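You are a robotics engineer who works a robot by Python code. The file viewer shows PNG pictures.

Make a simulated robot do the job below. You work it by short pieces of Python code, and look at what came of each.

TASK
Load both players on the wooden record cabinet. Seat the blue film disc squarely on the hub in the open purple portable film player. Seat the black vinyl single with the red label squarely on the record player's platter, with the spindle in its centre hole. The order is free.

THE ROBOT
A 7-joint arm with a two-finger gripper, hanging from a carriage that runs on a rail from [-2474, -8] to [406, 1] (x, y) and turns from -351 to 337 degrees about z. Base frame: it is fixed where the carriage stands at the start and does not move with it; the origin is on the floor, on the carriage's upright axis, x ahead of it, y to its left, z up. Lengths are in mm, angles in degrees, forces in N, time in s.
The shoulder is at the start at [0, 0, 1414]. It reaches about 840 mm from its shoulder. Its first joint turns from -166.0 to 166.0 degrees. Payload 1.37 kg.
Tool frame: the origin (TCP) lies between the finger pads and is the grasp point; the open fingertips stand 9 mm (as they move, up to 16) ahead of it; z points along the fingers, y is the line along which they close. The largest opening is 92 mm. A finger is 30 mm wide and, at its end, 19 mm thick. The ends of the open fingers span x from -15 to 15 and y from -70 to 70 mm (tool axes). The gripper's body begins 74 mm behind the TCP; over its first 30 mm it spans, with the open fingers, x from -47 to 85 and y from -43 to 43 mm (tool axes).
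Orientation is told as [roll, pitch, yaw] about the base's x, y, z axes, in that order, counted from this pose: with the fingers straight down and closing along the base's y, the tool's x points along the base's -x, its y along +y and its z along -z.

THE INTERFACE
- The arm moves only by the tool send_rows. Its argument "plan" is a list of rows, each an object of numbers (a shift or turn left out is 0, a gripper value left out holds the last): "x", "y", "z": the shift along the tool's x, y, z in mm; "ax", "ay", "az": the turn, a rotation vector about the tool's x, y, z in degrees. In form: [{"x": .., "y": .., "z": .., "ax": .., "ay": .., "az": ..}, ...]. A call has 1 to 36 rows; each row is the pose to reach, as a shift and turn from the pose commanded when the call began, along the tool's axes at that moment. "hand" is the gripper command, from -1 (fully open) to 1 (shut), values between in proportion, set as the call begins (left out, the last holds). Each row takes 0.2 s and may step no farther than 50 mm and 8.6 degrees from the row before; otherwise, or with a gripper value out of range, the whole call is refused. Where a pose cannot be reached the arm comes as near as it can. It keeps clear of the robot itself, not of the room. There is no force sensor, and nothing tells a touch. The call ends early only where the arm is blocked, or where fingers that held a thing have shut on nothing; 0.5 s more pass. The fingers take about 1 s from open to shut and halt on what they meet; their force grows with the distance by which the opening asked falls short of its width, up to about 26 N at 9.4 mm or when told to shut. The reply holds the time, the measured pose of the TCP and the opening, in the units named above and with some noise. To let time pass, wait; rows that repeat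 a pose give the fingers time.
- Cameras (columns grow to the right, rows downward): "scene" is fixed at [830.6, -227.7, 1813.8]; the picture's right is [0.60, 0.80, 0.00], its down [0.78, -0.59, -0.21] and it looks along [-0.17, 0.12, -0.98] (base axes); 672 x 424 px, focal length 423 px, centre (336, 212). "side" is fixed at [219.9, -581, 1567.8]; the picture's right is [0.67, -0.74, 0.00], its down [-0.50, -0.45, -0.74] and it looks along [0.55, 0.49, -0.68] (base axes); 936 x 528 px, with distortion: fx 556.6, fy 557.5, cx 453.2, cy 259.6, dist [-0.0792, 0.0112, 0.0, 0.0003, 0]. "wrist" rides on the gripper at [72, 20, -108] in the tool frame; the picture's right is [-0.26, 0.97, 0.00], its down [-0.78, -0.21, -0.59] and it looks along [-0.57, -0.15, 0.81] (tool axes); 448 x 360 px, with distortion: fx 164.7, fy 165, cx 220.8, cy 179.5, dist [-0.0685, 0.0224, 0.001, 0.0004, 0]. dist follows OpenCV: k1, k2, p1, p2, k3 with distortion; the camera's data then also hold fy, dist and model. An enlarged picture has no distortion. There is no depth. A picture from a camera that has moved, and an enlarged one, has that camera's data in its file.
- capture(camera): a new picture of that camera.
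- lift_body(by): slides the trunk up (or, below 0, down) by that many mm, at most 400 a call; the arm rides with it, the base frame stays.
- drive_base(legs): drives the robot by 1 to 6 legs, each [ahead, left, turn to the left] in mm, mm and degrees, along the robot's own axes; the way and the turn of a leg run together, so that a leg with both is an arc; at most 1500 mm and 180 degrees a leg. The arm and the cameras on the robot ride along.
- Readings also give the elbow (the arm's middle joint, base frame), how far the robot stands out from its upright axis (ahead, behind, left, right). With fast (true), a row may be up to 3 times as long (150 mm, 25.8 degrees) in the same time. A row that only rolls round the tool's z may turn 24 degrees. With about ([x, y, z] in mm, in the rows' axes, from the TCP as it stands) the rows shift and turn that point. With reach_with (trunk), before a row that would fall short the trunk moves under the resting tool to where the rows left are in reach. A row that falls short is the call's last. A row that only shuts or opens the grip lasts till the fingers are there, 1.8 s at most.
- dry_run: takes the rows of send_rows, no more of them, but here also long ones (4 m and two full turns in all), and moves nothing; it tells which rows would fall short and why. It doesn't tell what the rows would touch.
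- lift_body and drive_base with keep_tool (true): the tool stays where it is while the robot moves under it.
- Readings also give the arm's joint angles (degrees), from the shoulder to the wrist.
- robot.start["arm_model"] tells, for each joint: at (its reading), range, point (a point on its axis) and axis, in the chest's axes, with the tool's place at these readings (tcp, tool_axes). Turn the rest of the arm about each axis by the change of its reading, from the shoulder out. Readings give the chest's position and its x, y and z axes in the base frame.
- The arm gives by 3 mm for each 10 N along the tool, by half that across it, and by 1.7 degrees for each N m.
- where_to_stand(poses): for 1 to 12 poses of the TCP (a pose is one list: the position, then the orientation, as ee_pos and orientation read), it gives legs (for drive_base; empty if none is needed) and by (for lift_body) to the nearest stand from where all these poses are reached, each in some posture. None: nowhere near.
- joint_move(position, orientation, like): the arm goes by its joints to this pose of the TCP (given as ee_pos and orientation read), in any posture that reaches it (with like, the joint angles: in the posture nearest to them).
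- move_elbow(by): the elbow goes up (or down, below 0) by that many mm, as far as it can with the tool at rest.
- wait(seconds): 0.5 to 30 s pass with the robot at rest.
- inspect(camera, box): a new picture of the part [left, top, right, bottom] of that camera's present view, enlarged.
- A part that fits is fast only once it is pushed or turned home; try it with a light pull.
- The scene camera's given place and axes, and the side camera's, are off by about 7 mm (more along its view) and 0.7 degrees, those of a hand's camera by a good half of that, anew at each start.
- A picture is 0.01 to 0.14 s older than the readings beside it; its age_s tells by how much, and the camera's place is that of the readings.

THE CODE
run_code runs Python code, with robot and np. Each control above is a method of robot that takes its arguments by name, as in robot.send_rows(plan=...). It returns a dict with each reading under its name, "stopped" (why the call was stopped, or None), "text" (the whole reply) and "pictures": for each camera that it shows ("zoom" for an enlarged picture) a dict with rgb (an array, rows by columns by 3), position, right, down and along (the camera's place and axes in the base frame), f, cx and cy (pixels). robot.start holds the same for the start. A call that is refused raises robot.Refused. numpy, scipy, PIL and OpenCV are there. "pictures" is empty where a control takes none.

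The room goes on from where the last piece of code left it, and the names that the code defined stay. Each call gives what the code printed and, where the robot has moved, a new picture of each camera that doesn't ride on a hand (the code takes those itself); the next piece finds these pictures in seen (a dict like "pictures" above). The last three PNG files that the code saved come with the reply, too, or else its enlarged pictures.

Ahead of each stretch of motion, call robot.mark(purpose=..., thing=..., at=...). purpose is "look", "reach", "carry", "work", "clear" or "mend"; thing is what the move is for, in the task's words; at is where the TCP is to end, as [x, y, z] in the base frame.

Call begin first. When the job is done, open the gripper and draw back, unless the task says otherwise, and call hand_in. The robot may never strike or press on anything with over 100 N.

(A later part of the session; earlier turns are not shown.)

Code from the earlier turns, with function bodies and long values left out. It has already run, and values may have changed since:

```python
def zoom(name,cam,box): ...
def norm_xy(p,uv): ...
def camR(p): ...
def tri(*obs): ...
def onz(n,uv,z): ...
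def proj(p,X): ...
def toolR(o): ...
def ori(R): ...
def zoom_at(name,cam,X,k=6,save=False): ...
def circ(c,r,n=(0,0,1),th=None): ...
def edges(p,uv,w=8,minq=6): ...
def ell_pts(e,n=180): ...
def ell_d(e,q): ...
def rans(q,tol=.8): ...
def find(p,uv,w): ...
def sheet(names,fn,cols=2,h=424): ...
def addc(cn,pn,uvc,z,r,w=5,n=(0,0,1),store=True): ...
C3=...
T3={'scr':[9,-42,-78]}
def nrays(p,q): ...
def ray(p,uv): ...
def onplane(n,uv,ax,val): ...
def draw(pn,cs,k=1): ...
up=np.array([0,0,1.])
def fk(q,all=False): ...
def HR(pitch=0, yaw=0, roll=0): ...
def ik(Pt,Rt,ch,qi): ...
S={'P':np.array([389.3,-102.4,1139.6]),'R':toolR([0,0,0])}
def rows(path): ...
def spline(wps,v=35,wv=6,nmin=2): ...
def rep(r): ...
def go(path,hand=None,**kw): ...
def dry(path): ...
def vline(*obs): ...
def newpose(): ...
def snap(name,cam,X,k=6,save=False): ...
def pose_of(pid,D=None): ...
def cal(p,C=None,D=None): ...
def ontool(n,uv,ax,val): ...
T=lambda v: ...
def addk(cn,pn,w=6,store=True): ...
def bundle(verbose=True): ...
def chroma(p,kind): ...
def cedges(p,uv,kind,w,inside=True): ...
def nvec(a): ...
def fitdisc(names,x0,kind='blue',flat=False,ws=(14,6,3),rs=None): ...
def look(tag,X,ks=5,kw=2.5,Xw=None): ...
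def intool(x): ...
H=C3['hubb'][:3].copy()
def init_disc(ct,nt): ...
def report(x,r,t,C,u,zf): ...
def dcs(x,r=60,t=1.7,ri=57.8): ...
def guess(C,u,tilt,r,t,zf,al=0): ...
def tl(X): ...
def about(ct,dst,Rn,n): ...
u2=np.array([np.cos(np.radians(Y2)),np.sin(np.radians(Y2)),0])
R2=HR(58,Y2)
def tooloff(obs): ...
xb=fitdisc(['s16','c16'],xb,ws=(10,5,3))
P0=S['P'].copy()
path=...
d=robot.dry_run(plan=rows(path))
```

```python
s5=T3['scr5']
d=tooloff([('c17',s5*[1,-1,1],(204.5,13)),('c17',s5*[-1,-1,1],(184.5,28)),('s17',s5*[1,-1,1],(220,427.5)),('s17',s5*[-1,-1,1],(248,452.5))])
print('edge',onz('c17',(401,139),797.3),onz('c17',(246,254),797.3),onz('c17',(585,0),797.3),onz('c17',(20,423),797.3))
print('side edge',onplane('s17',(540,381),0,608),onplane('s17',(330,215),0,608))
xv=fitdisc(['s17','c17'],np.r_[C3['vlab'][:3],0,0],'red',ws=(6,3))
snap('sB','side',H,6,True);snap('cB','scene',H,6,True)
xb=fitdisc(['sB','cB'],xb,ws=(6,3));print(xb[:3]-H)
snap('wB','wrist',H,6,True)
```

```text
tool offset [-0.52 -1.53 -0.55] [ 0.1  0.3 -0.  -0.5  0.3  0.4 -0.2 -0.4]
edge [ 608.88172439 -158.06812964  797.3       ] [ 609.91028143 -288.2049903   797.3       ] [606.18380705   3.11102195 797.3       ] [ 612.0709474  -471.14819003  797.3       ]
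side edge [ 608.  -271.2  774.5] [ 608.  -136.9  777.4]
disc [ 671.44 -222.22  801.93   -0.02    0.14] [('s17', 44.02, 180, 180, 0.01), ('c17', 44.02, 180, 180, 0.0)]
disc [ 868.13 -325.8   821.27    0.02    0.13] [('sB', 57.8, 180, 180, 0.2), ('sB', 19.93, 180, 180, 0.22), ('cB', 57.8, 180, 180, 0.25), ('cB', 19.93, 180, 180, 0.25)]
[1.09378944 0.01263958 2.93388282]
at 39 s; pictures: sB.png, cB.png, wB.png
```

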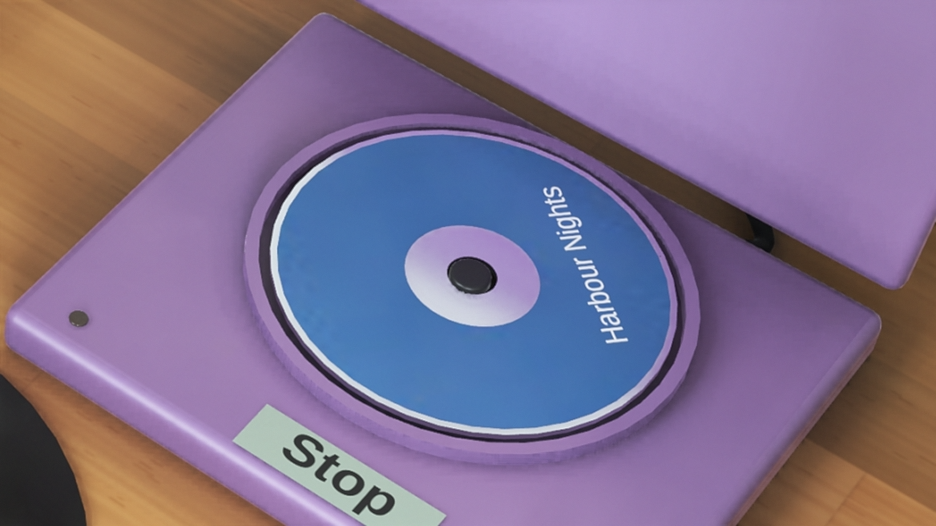

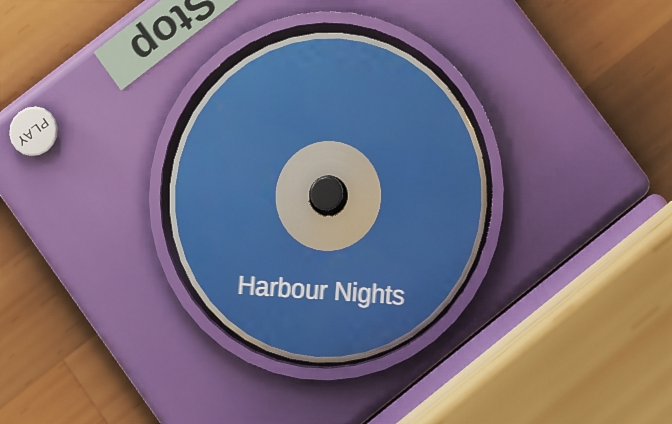

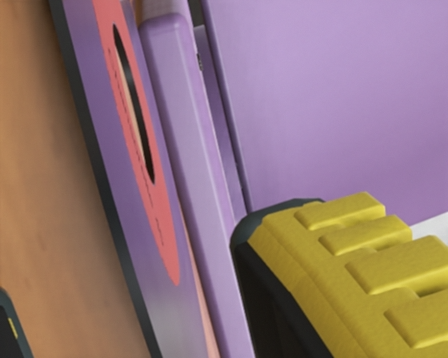

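```python
robot.mark(purpose='reach',thing='black vinyl single',at=[591,-221,802])
go(spline([([591,-220.7,801.9],HR(0))],v=12))
go([(S['P'],S['R'])],hand=1);newpose()
look('18',[630,-222,801],ks=3.6,kw=2.5)
xv=fitdisc(['s18','c18'],xv,'red',ws=(10,5,3));intool(xv)
M=C3['mat'][:3].copy()
for YV in(0,10):
    uv_=np.array([np.cos(np.radians(YV)),np.sin(np.radians(YV)),0]);Rv=HR(20,YV);Pv=M+84*uv_-Rv@[0,-22,168]
    pth=spline([([595,-221,850],HR(2)),([625,-195,935],HR(6,-4)),([690,-60,990],HR(12,0)),(Pv+[-15,-15,45],HR(18,YV*.8)),(Pv+[0,0,15],Rv)],v=24,wv=4)
    print(Pv);dry(pth)
    q=np.array(S['r']['joint angles'])
    for p_,r_ in pth[::2]:
        q,e=ik(p_,r_,np.array([285,1,1163]),q);print(p_.round(0),q.round(0),round(e,1))
```

```text
t 40.7 stop None cmd [ 591.  -220.7  801.9] meas [ 591.1 -221.2  799.9] err [ 0.1 -0.5 -2.   0.1  0.2 -0.1] w 32.8 q [69.7, -47.5, 59.2, 75.4, 91.0, -69.6, -3.0] chest [284.9, 0.8, 1163.8]
t 41.4 stop None cmd [ 591.  -220.7  801.9] meas [ 591.  -221.2  799.9] err [ 0.  -0.5 -2.   0.1  0.1 -0.1] w 0.1 q [69.7, -47.5, 59.2, 75.4, 91.0, -69.6, -3.0] chest [284.9, 0.8, 1163.8]
disc [ 672.33 -222.22  801.93   -0.03    0.16] [('s18', 44.02, 180, 180, 0.01), ('c18', 44.02, 180, 180, 0.01)]
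in tool [-1.52  0.03 81.33] [0.001 1.    0.003]
[778.02729501  83.74107738 940.54535106]
22 every row is in reach
[ 591. -221.  812.] [ 68. -26.  13. 111.  86. -69.  10.] 0.0
[ 596. -221.  856.] [ 66. -30.  21. 116.  80. -68.  20.] 0.0
[ 610. -210.  904.] [ 58. -37.  30. 122.  69. -61.  32.] 0.0
[ 628. -192.  939.] [ 46. -41.  36. 126.  55. -55.  45.] 0.0
[ 646. -159.  962.] [ 34. -43.  39. 128.  41. -51.  57.] 0.0
[ 665. -115.  981.] [ 18. -44.  40. 130.  22. -49.  72.] 0.0
[686. -69. 990.] [  3. -41.  41. 128.   4. -49.  87.] 0.0
[708. -25. 990.] [ -9. -36.  40. 123. -12. -51. 100.] 0.0
[732.  21. 989.] [-19. -29.  39. 117. -22. -56. 108.] 0.0
[756.  60. 987.] [-25. -20.  38. 111. -27. -60. 112.] 0.0
[775.  81. 964.] [-26. -14.  33. 107. -29. -60. 115.] 0.0
[779.03520819  72.22057707 940.54535106]
21 every row is in reach
[ 591. -221.  812.] [ 68. -26.  13. 111.  86. -69.  10.] 0.0
[ 596. -221.  858.] [ 66. -30.  22. 116.  80. -68.  20.] 0.0
[ 611. -209.  907.] [ 57. -37.  31. 122.  68. -61.  33.] 0.0
[ 629. -189.  941.] [ 45. -41.  36. 126.  54. -54.  46.] 0.0
[ 648. -154.  965.] [ 31. -44.  39. 129.  37. -50.  60.] 0.0
[ 668. -107.  983.] [ 14. -44.  40. 130.  17. -48.  76.] 0.0
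[690. -61. 990.] [  0. -41.  41. 127.   0. -49.  90.] 0.0
[715. -16. 990.] [ -9. -35.  41. 122.  -9. -53.  97.] 0.0
[743.  29. 988.] [-16. -28.  42. 116. -12. -56. 100.] 0.0
[767.  61. 983.] [-19. -22.  42. 110. -11. -59.  99.] 0.0
[779.  72. 956.] [-19. -19.  38. 107. -10. -57.  98.] 0.0
at 41 s; pictures: scene, side, s18.png, c18.png, w18.png
```

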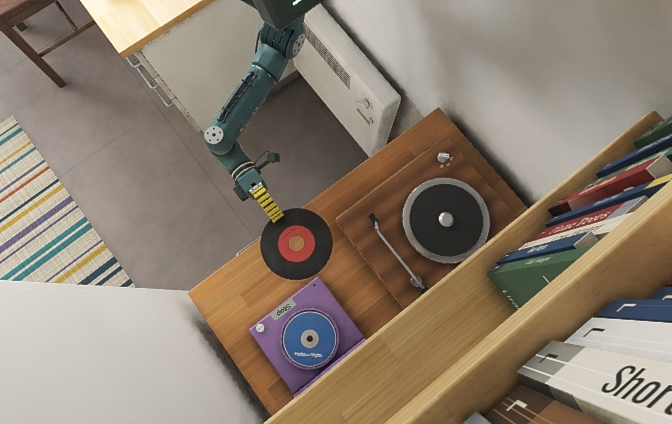

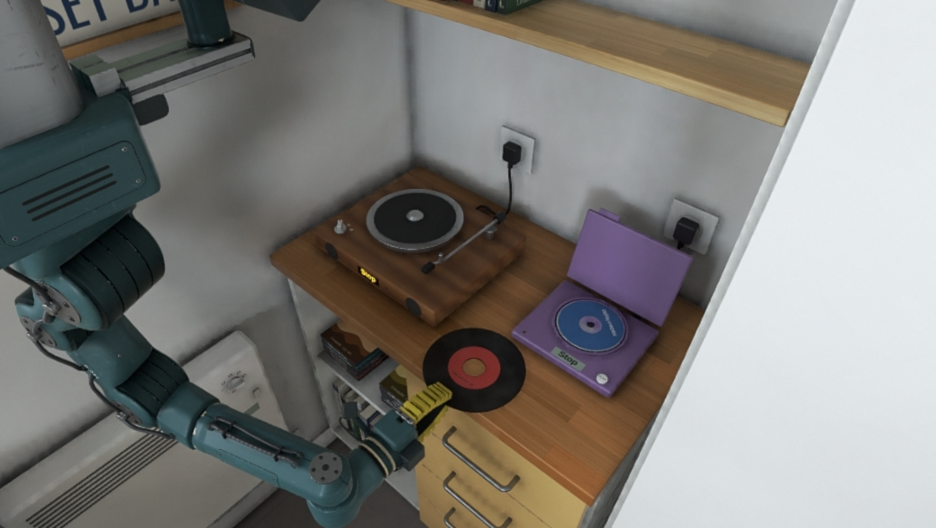

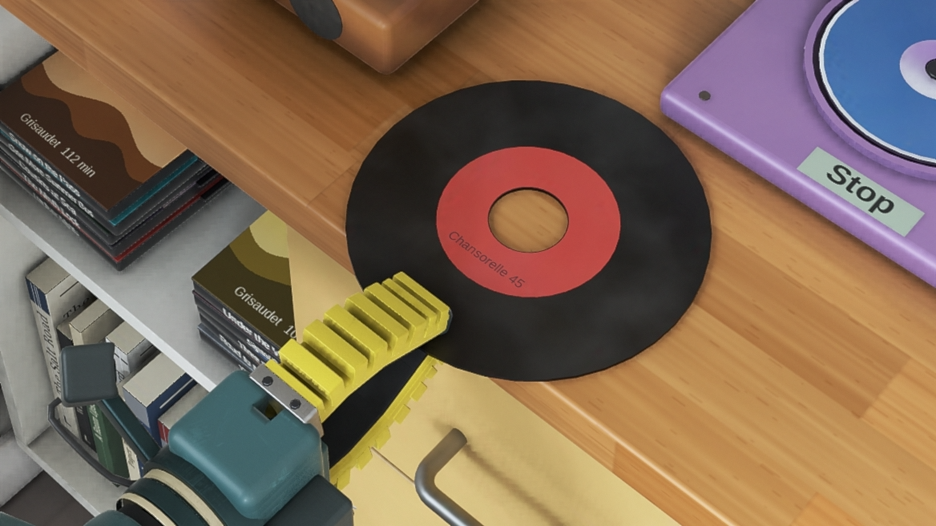

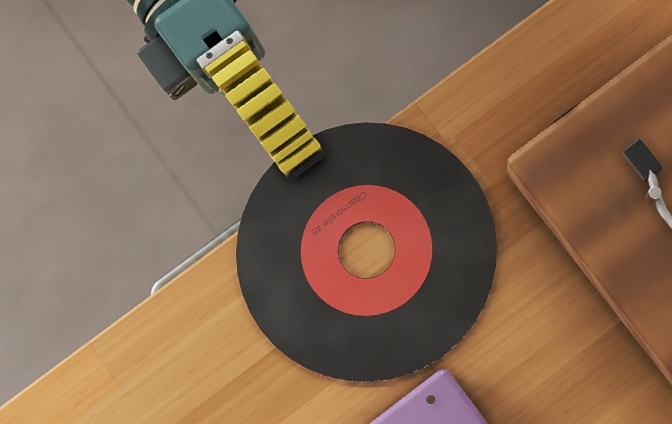

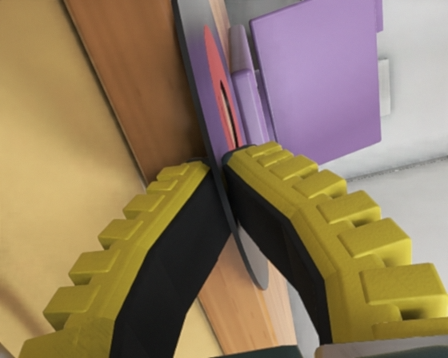

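```python
robot.mark(purpose='carry',thing='black vinyl single',at=[778,84,935])
go(spline([([592,-220.7,830],HR(0)),([598,-219,865],HR(1))],v=16));newpose()
look('19',T([0,-10,55]),ks=3.6,kw=2.5)
xv=fitdisc(['s19','c19'],init_disc([-1.5,-8,81],[0,1,.1]),'red',ws=(25,12,5,3));ctv,ntv=intool(xv)
```

```text
t 42.8 stop None cmd [ 598. -219.  865.] meas [ 599.1 -220.3  863.3] err [ 1.1 -1.3 -1.7 -0.2 -0.2 -0.1] w 0.1 q [66.7, -55.3, 66.8, 85.3, 86.2, -66.8, 7.5] chest [284.9, 0.8, 1163.8]
disc [ 678.76 -220.45  853.28   -0.27    8.36] [('s19', 44.02, 180, 180, 0.0), ('c19', 44.02, 180, 180, 0.0)]
in tool [ -1.45 -10.31  80.95] [0.005 0.992 0.128]
at 43 s; pictures: scene, side, s19.png, c19.png, w19.png
```

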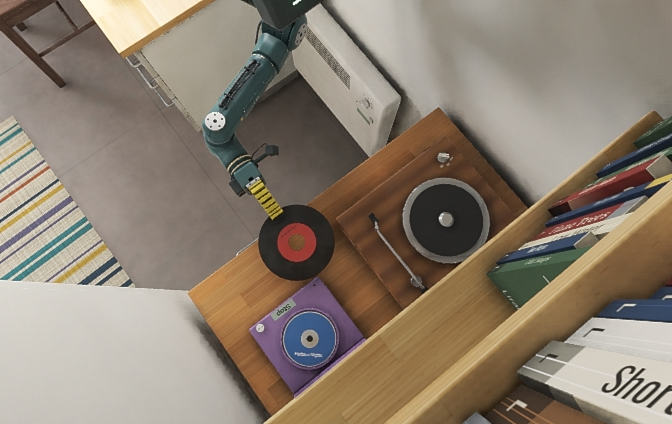

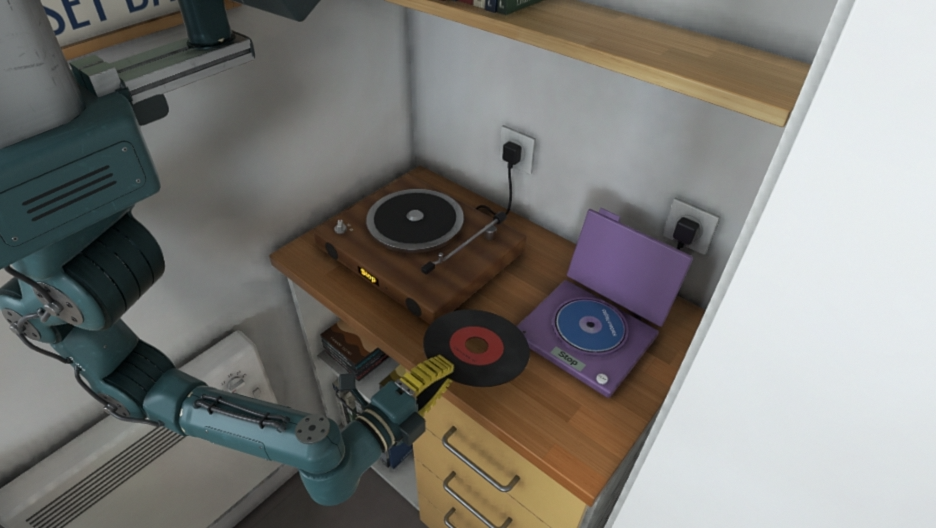

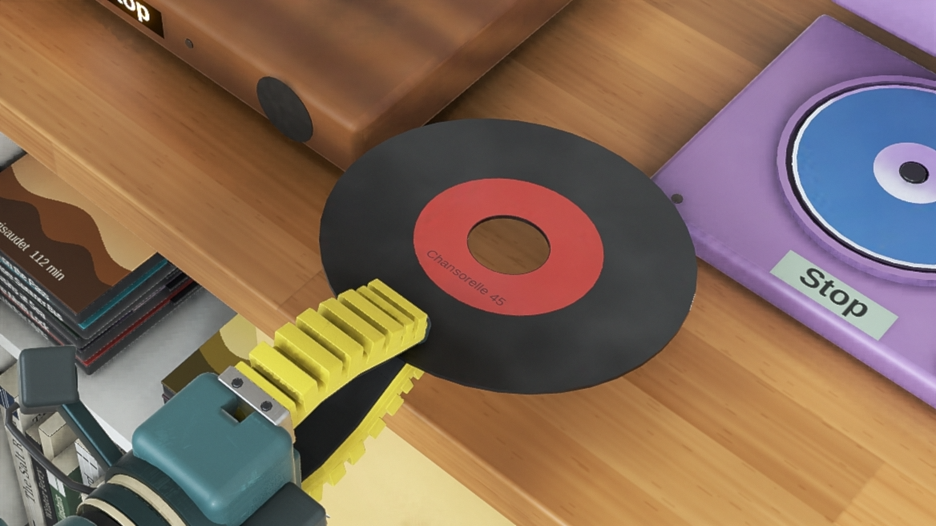

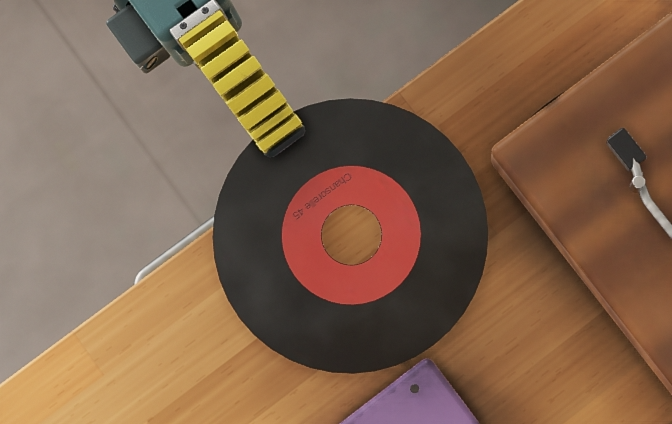

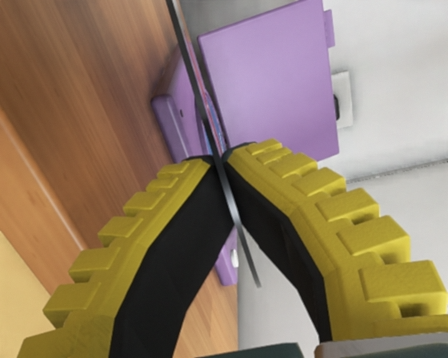

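```python
ux=np.array([1.,0,0]);uy=np.array([0,1.,0]);Rv=HR(15,0)
dv=np.array([0,-ntv[2],ntv[1]]);Fv=ctv-2*ntv+87.4*dv
Pv=M+(87.4-5)*ux-Rv@Fv;print(Fv,Pv)
path=spline([([622,-198,940],HR(4,-2)),([690,-70,976],HR(8,0)),(Pv+[-14,-22,42],HR(13,0)),(Pv+[0,0,13],Rv)],v=26,wv=4)
d=robot.dry_run(plan=rows(path));print(len(path),d['text'])
if 'every row is in reach' in d['text']:
    robot.mark(purpose='carry',thing='black vinyl single',at=Pv.round().tolist())
    go(path);newpose()
    look('20',T([0,-20,65]),ks=4,kw=2,Xw=M+[-20,0,25])
    xv=fitdisc(['s20','c20'],init_disc(ctv,ntv),'red',ws=(20,10,5,3));intool(xv);report(xv,87.4,2,M,ux,M[2])
```

```text
[ -1.46180394 -23.49538898 167.37508053] [771.18035333  85.20288132 928.42739085]
18 every row is in reach
t 46.7 stop None cmd [771.2  85.2 941.4] meas [771.1  84.4 940.4] err [-0.1 -0.8 -1.   0.1 -0.1 -0.3] w 0.1 q [-26.3, -37.6, 62.4, 81.4, -41.7, -40.6, 131.5] chest [284.8, 0.8, 1163.8]
disc [846.58  83.33 909.62   0.05  22.85] [('s20', 44.02, 172, 180, 0.02), ('c20', 44.02, 180, 180, 0.02)]
in tool [ -1.88 -11.21  81.06] [-0.001  0.991  0.137]
tilt 22.85 dir -0.1 low edge above floor 11.42 high edge 79.3; lands at along -5.43 left -0.40; centre left -0.42 hi in tool [-1.7 -1.3 -5.8]
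at 47 s; pictures: scene, side, s20.png, c20.png, w20.png
```

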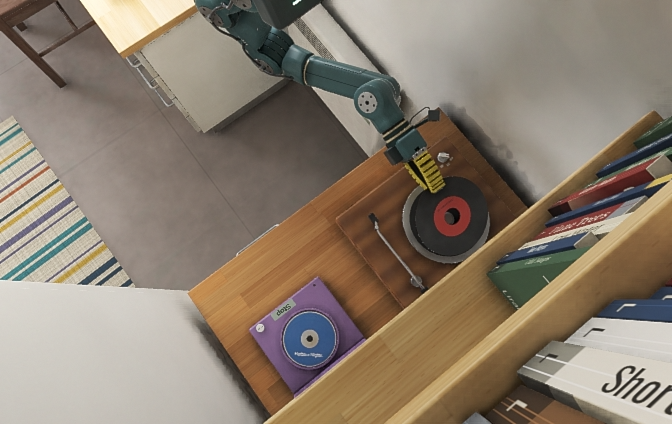

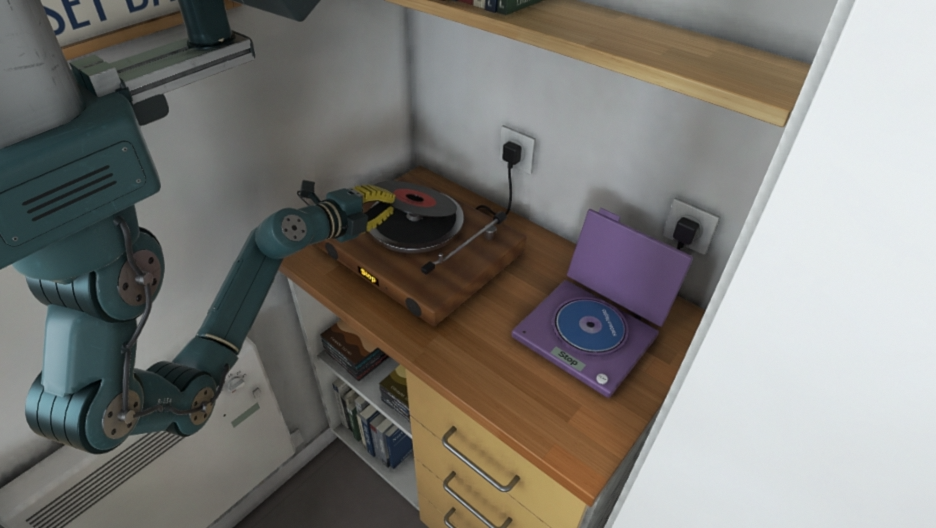

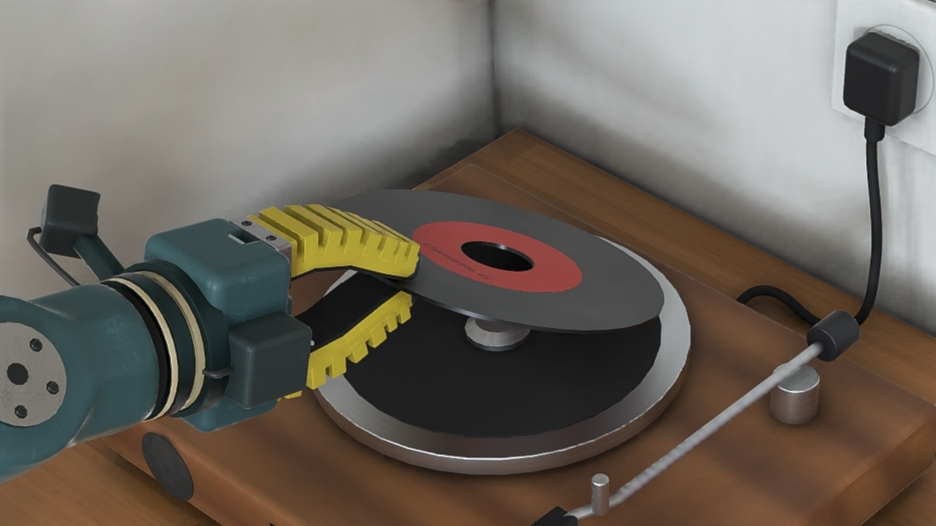

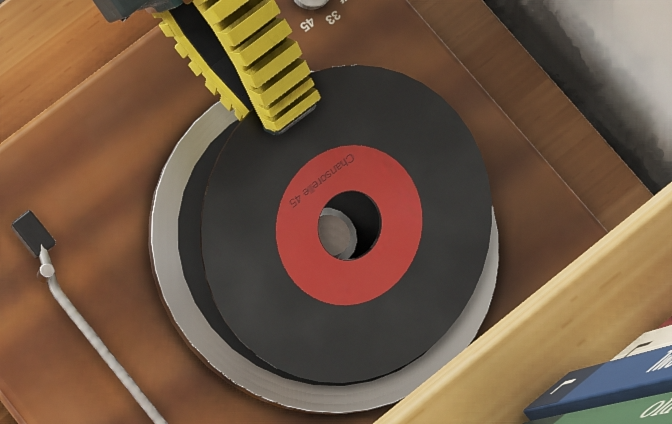

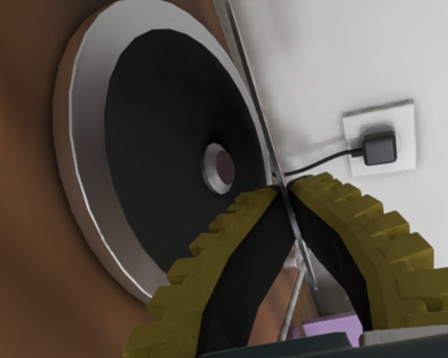

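```python
Pn=S['P']+[.9,.4,-12.6]
robot.mark(purpose='carry',thing='black vinyl single',at=Pn.round().tolist())
go(spline([(Pn,Rv)],v=5));newpose()
snap('s21','side',M+[-15,0,20],4.5);snap('c21','scene',M+[-15,0,20],4.2)
xv=fitdisc(['s21','c21'],xv+[.9,.4,-12.3,0,0],'red',ws=(10,5,3));report(xv,87.4,2,M,ux,M[2])
go([(S['P'],Rv)],hand=-.55);newpose()
look('22',M+[-25,0,15],ks=4.2,kw=2,Xw=M+[-30,0,10])
xv=fitdisc(['s22','c22'],guess(M,ux,10,87.4,2,M[2]),'red',ws=(20,10,5,3));report(xv,87.4,2,M,ux,M[2])
```

```text
t 47.9 stop None cmd [772.1  85.6 928.8] meas [773.8  84.3 925.9] err [ 1.7 -1.3 -2.9  0.1 -0.1 -0.3] w 0.1 q [-26.1, -36.9, 60.3, 80.6, -43.2, -38.9, 133.4] chest [284.9, 0.9, 1163.8]
disc [847.54  84.02 897.16   0.01  22.6 ] [('s21', 44.02, 172, 180, 0.2), ('c21', 44.02, 180, 180, 0.02)]
tilt 22.60 dir -0.0 low edge above floor -0.69 high edge 66.5; lands at along -4.31 left 0.28; centre left 0.28 hi in tool [-1.5 -1.5 -5.8]
t 48.8 stop None cmd [772.1  85.6 928.8] meas [773.5  84.  925.9] err [ 1.4 -1.6 -2.9 -0.  -0.1 -0.3] w 71.3 q [-26.1, -37.0, 60.3, 80.7, -43.1, -38.9, 133.3] chest [284.9, 0.8, 1163.8]
disc [848.54  83.77 878.16   0.14   9.4 ] [('s22', 44.02, 180, 180, 0.01), ('c22', 44.02, 180, 180, 0.0)]
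tilt 9.40 dir -0.8 low edge above floor -0.50 high edge 28.0; lands at along 2.67 left 0.05; centre left 0.02 hi in tool [ -0.6 -39.7   0.2]
at 49 s; pictures: scene, side, s22.png, c22.png, w22.png
```

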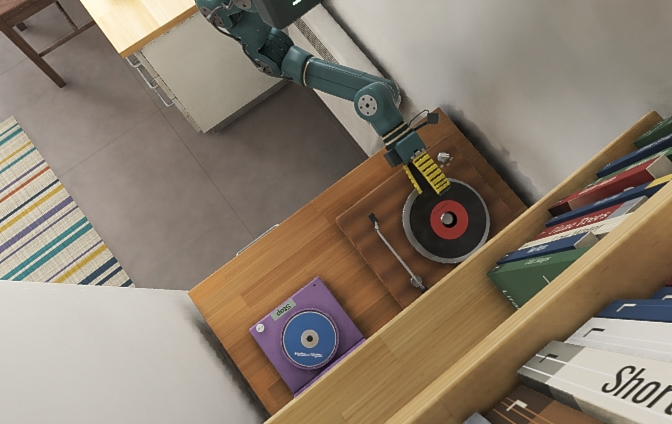

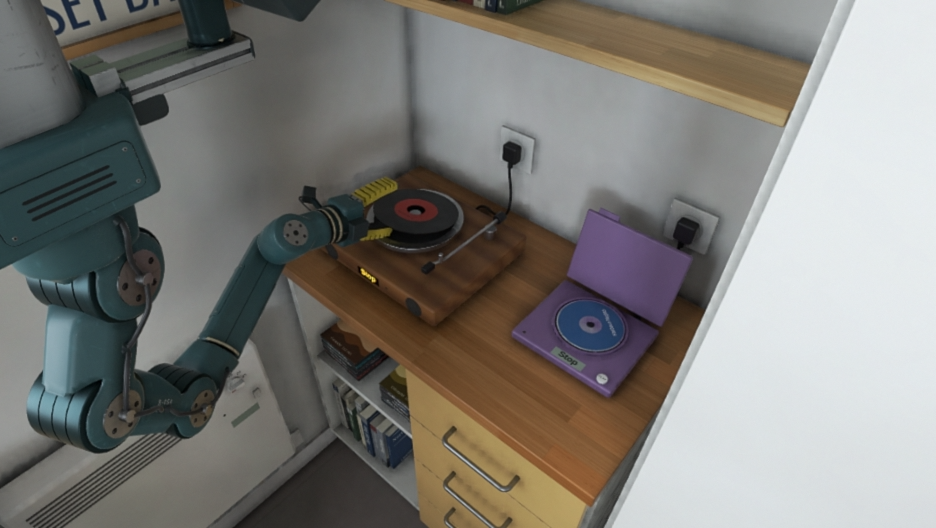

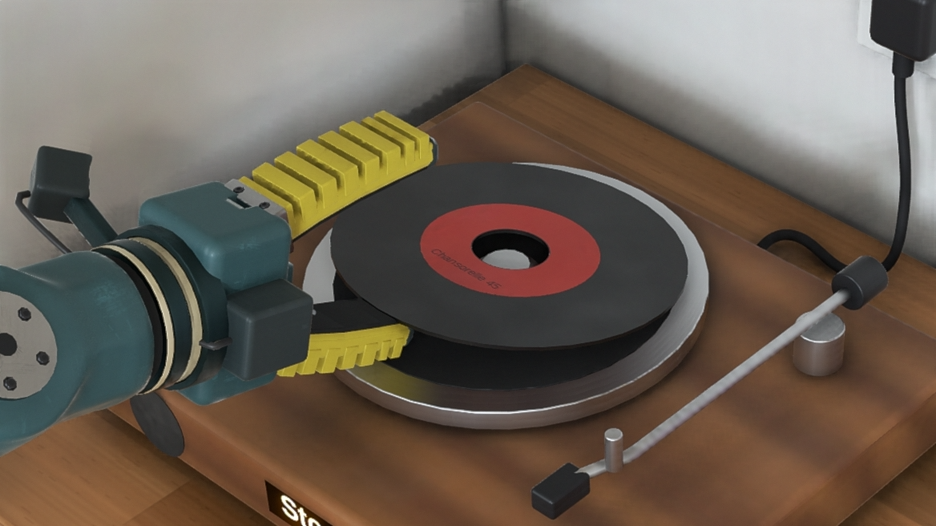

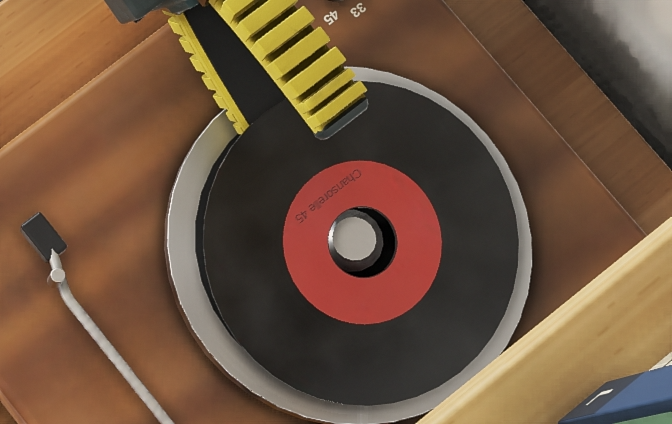

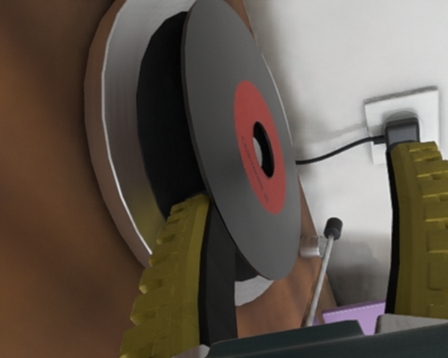

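```python
P0=S['P'].copy()
robot.mark(purpose='clear',thing='black vinyl single',at=(P0+[-26,0,-4]).round().tolist())
go(spline([(P0+[-5,0,-3.5],Rv),(P0+[-26,0,-4],Rv)],v=6));newpose()
look('23',M+[-10,0,5],ks=4.4,kw=2,Xw=M+[-30,0,5])
xv=fitdisc(['s23','c23'],np.r_[M+[1.5,0,3],0,1],'red',ws=(20,10,5,3));print(xv[:3]-M)
```

```text
t 50.4 stop None cmd [746.1  85.6 924.8] meas [745.4  84.9 925.1] err [-0.7 -0.7  0.3 -0.  -0.1 -0.3] w 71.3 q [-28.1, -42.0, 58.8, 86.2, -46.1, -39.6, 136.7] chest [284.8, 0.8, 1163.8]
disc [843.56  83.68 865.05   0.     0.17] [('s23', 44.02, 180, 180, 0.01), ('c23', 44.02, 180, 180, 0.0)]
[-0.80634204 -0.0658702   2.6367467 ]
at 50 s; pictures: scene, side, s23.png, c23.png, w23.png
```

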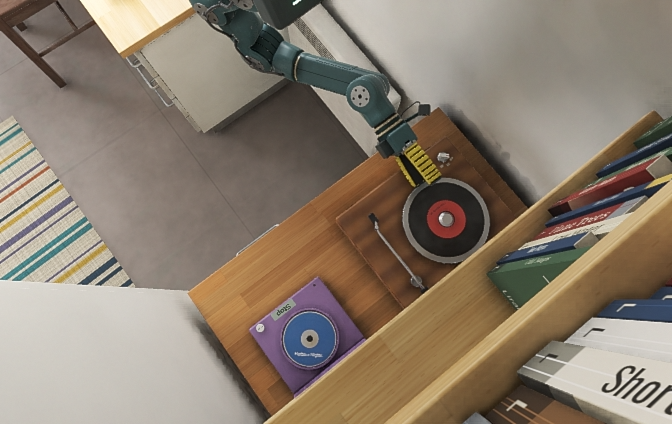

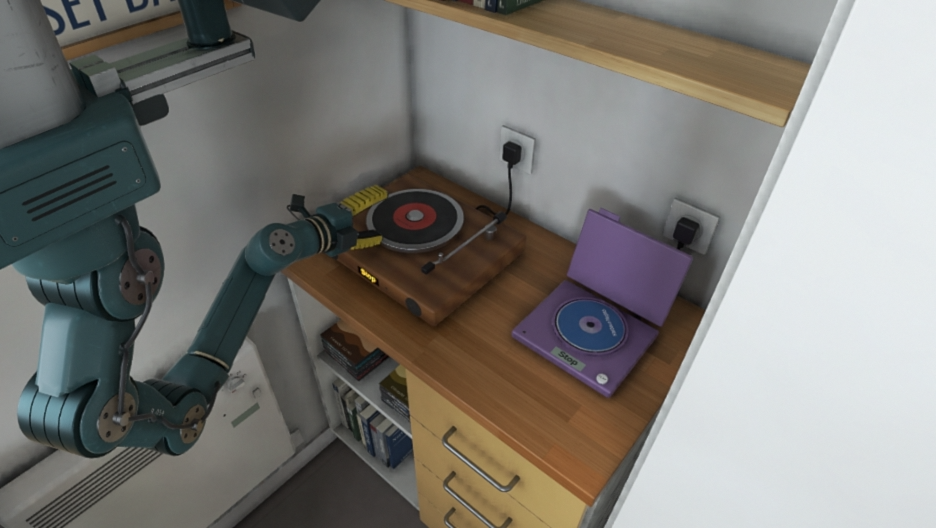

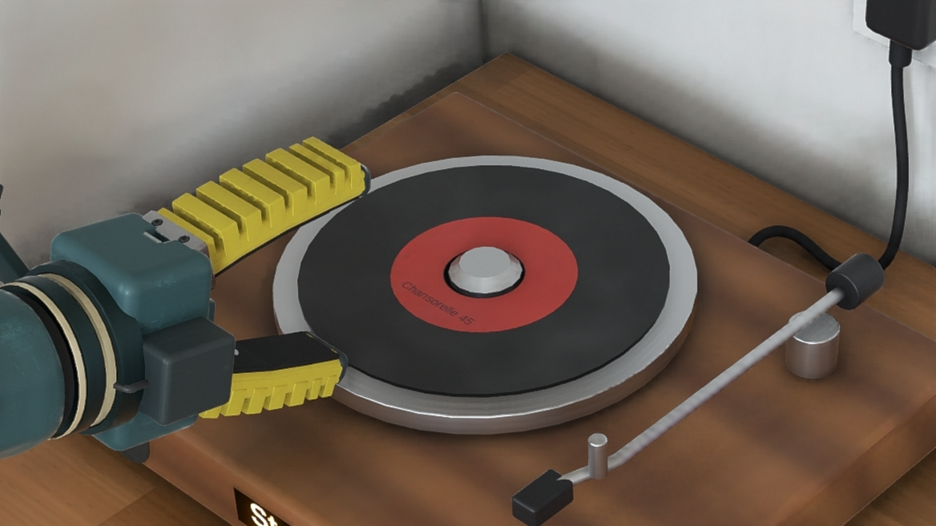

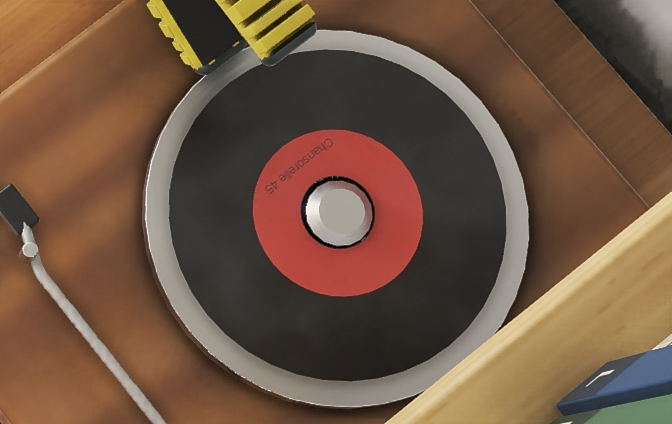

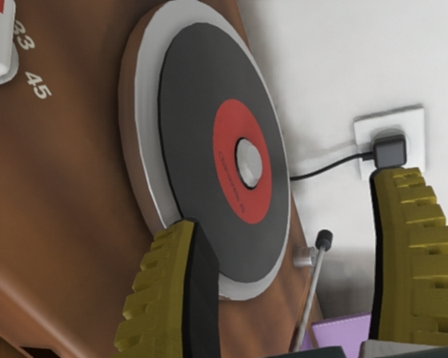

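```python
path=spline([([728,84,962],HR(18)),([660,60,1040],HR(42,2))],v=26,wv=6)
d=robot.dry_run(plan=rows(path));print(len(path),d['text'],[p_.round(0) for p_,_ in path])
if 'every row is in reach' in d['text']:
    robot.mark(purpose='clear',thing='black vinyl single',at=[660,60,1040])
    go(path[:2]);go(path[2:],hand=-1);newpose()
    snap('sV','side',M+[-20,-20,0],3.6);snap('cV','scene',M+[-20,-20,0],3.2);snap('sB2','side',H,5);snap('cB2','scene',H,5)
    print(fitdisc(['sV','cV'],xv,'red',ws=(6,3))[:3]-M);print(fitdisc(['sB2','cB2'],xb,ws=(6,3))[:3]-H)
    sheet(['sV','cV','sB2','cB2'],'final.png',h=400)
```

```text
7 every row is in reach [array([742.,  85., 935.]), array([731.,  84., 957.]), array([717.,  82., 978.]), array([701.,  77., 999.]), array([ 684.,   71., 1019.]), array([ 667.,   63., 1034.]), array([ 660.,   60., 1040.])]
t 51.2 stop None cmd [731.2  84.4 956.6] meas [730.3  85.  956.2] err [-0.9  0.6 -0.4 -0.  -0.1  0. ] w 71.3 q [-30.3, -46.1, 65.2, 91.0, -40.6, -48.0, 129.9] chest [284.9, 0.8, 1163.8]
t 52.6 stop None cmd [ 660.   60. 1040.] meas [ 661.1   59.1 1039.5] err [ 1.1 -0.9 -0.5  0.1 -0.2  0.2] w 92.2 q [-29.0, -43.4, 87.0, 100.6, -19.9, -98.6, 105.6] chest [284.8, 0.8, 1164.3]
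disc [843.6   83.7  865.01   0.04   0.13] [('sV', 44.02, 180, 180, 0.01), ('cV', 44.02, 180, 180, 0.01)]
[-0.77104791 -0.04007915  2.59246981]
disc [ 868.14 -325.83  821.34    0.      0.16] [('sB2', 57.8, 180, 180, 0.02), ('sB2', 19.93, 180, 180, 0.01), ('cB2', 57.8, 180, 180, 0.24), ('cB2', 19.93, 180, 180, 0.24)]
[ 1.11057227 -0.01387492  3.00234071]
at 53 s; pictures: scene, side, final.png
```

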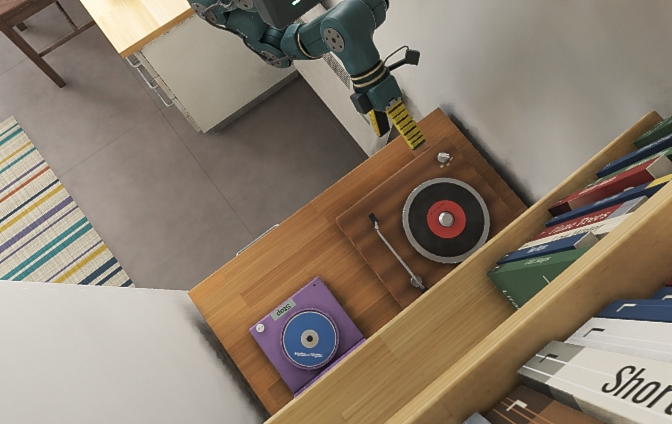

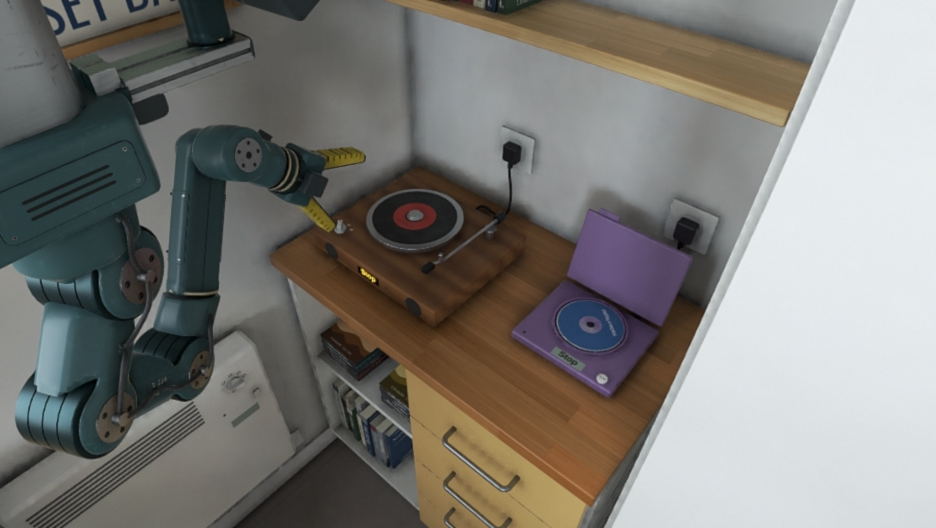

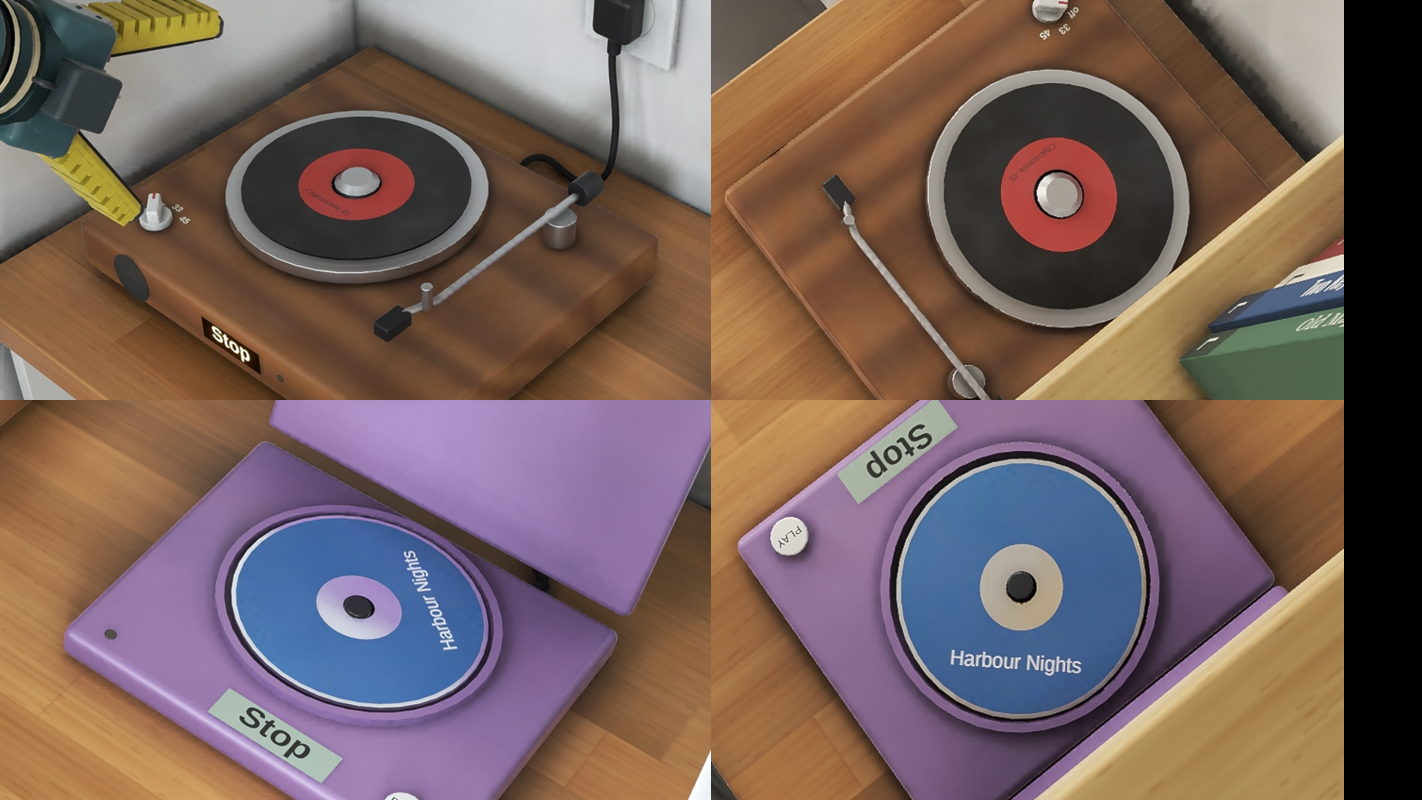

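Request:
hand_in()

```text
Handed in.
```

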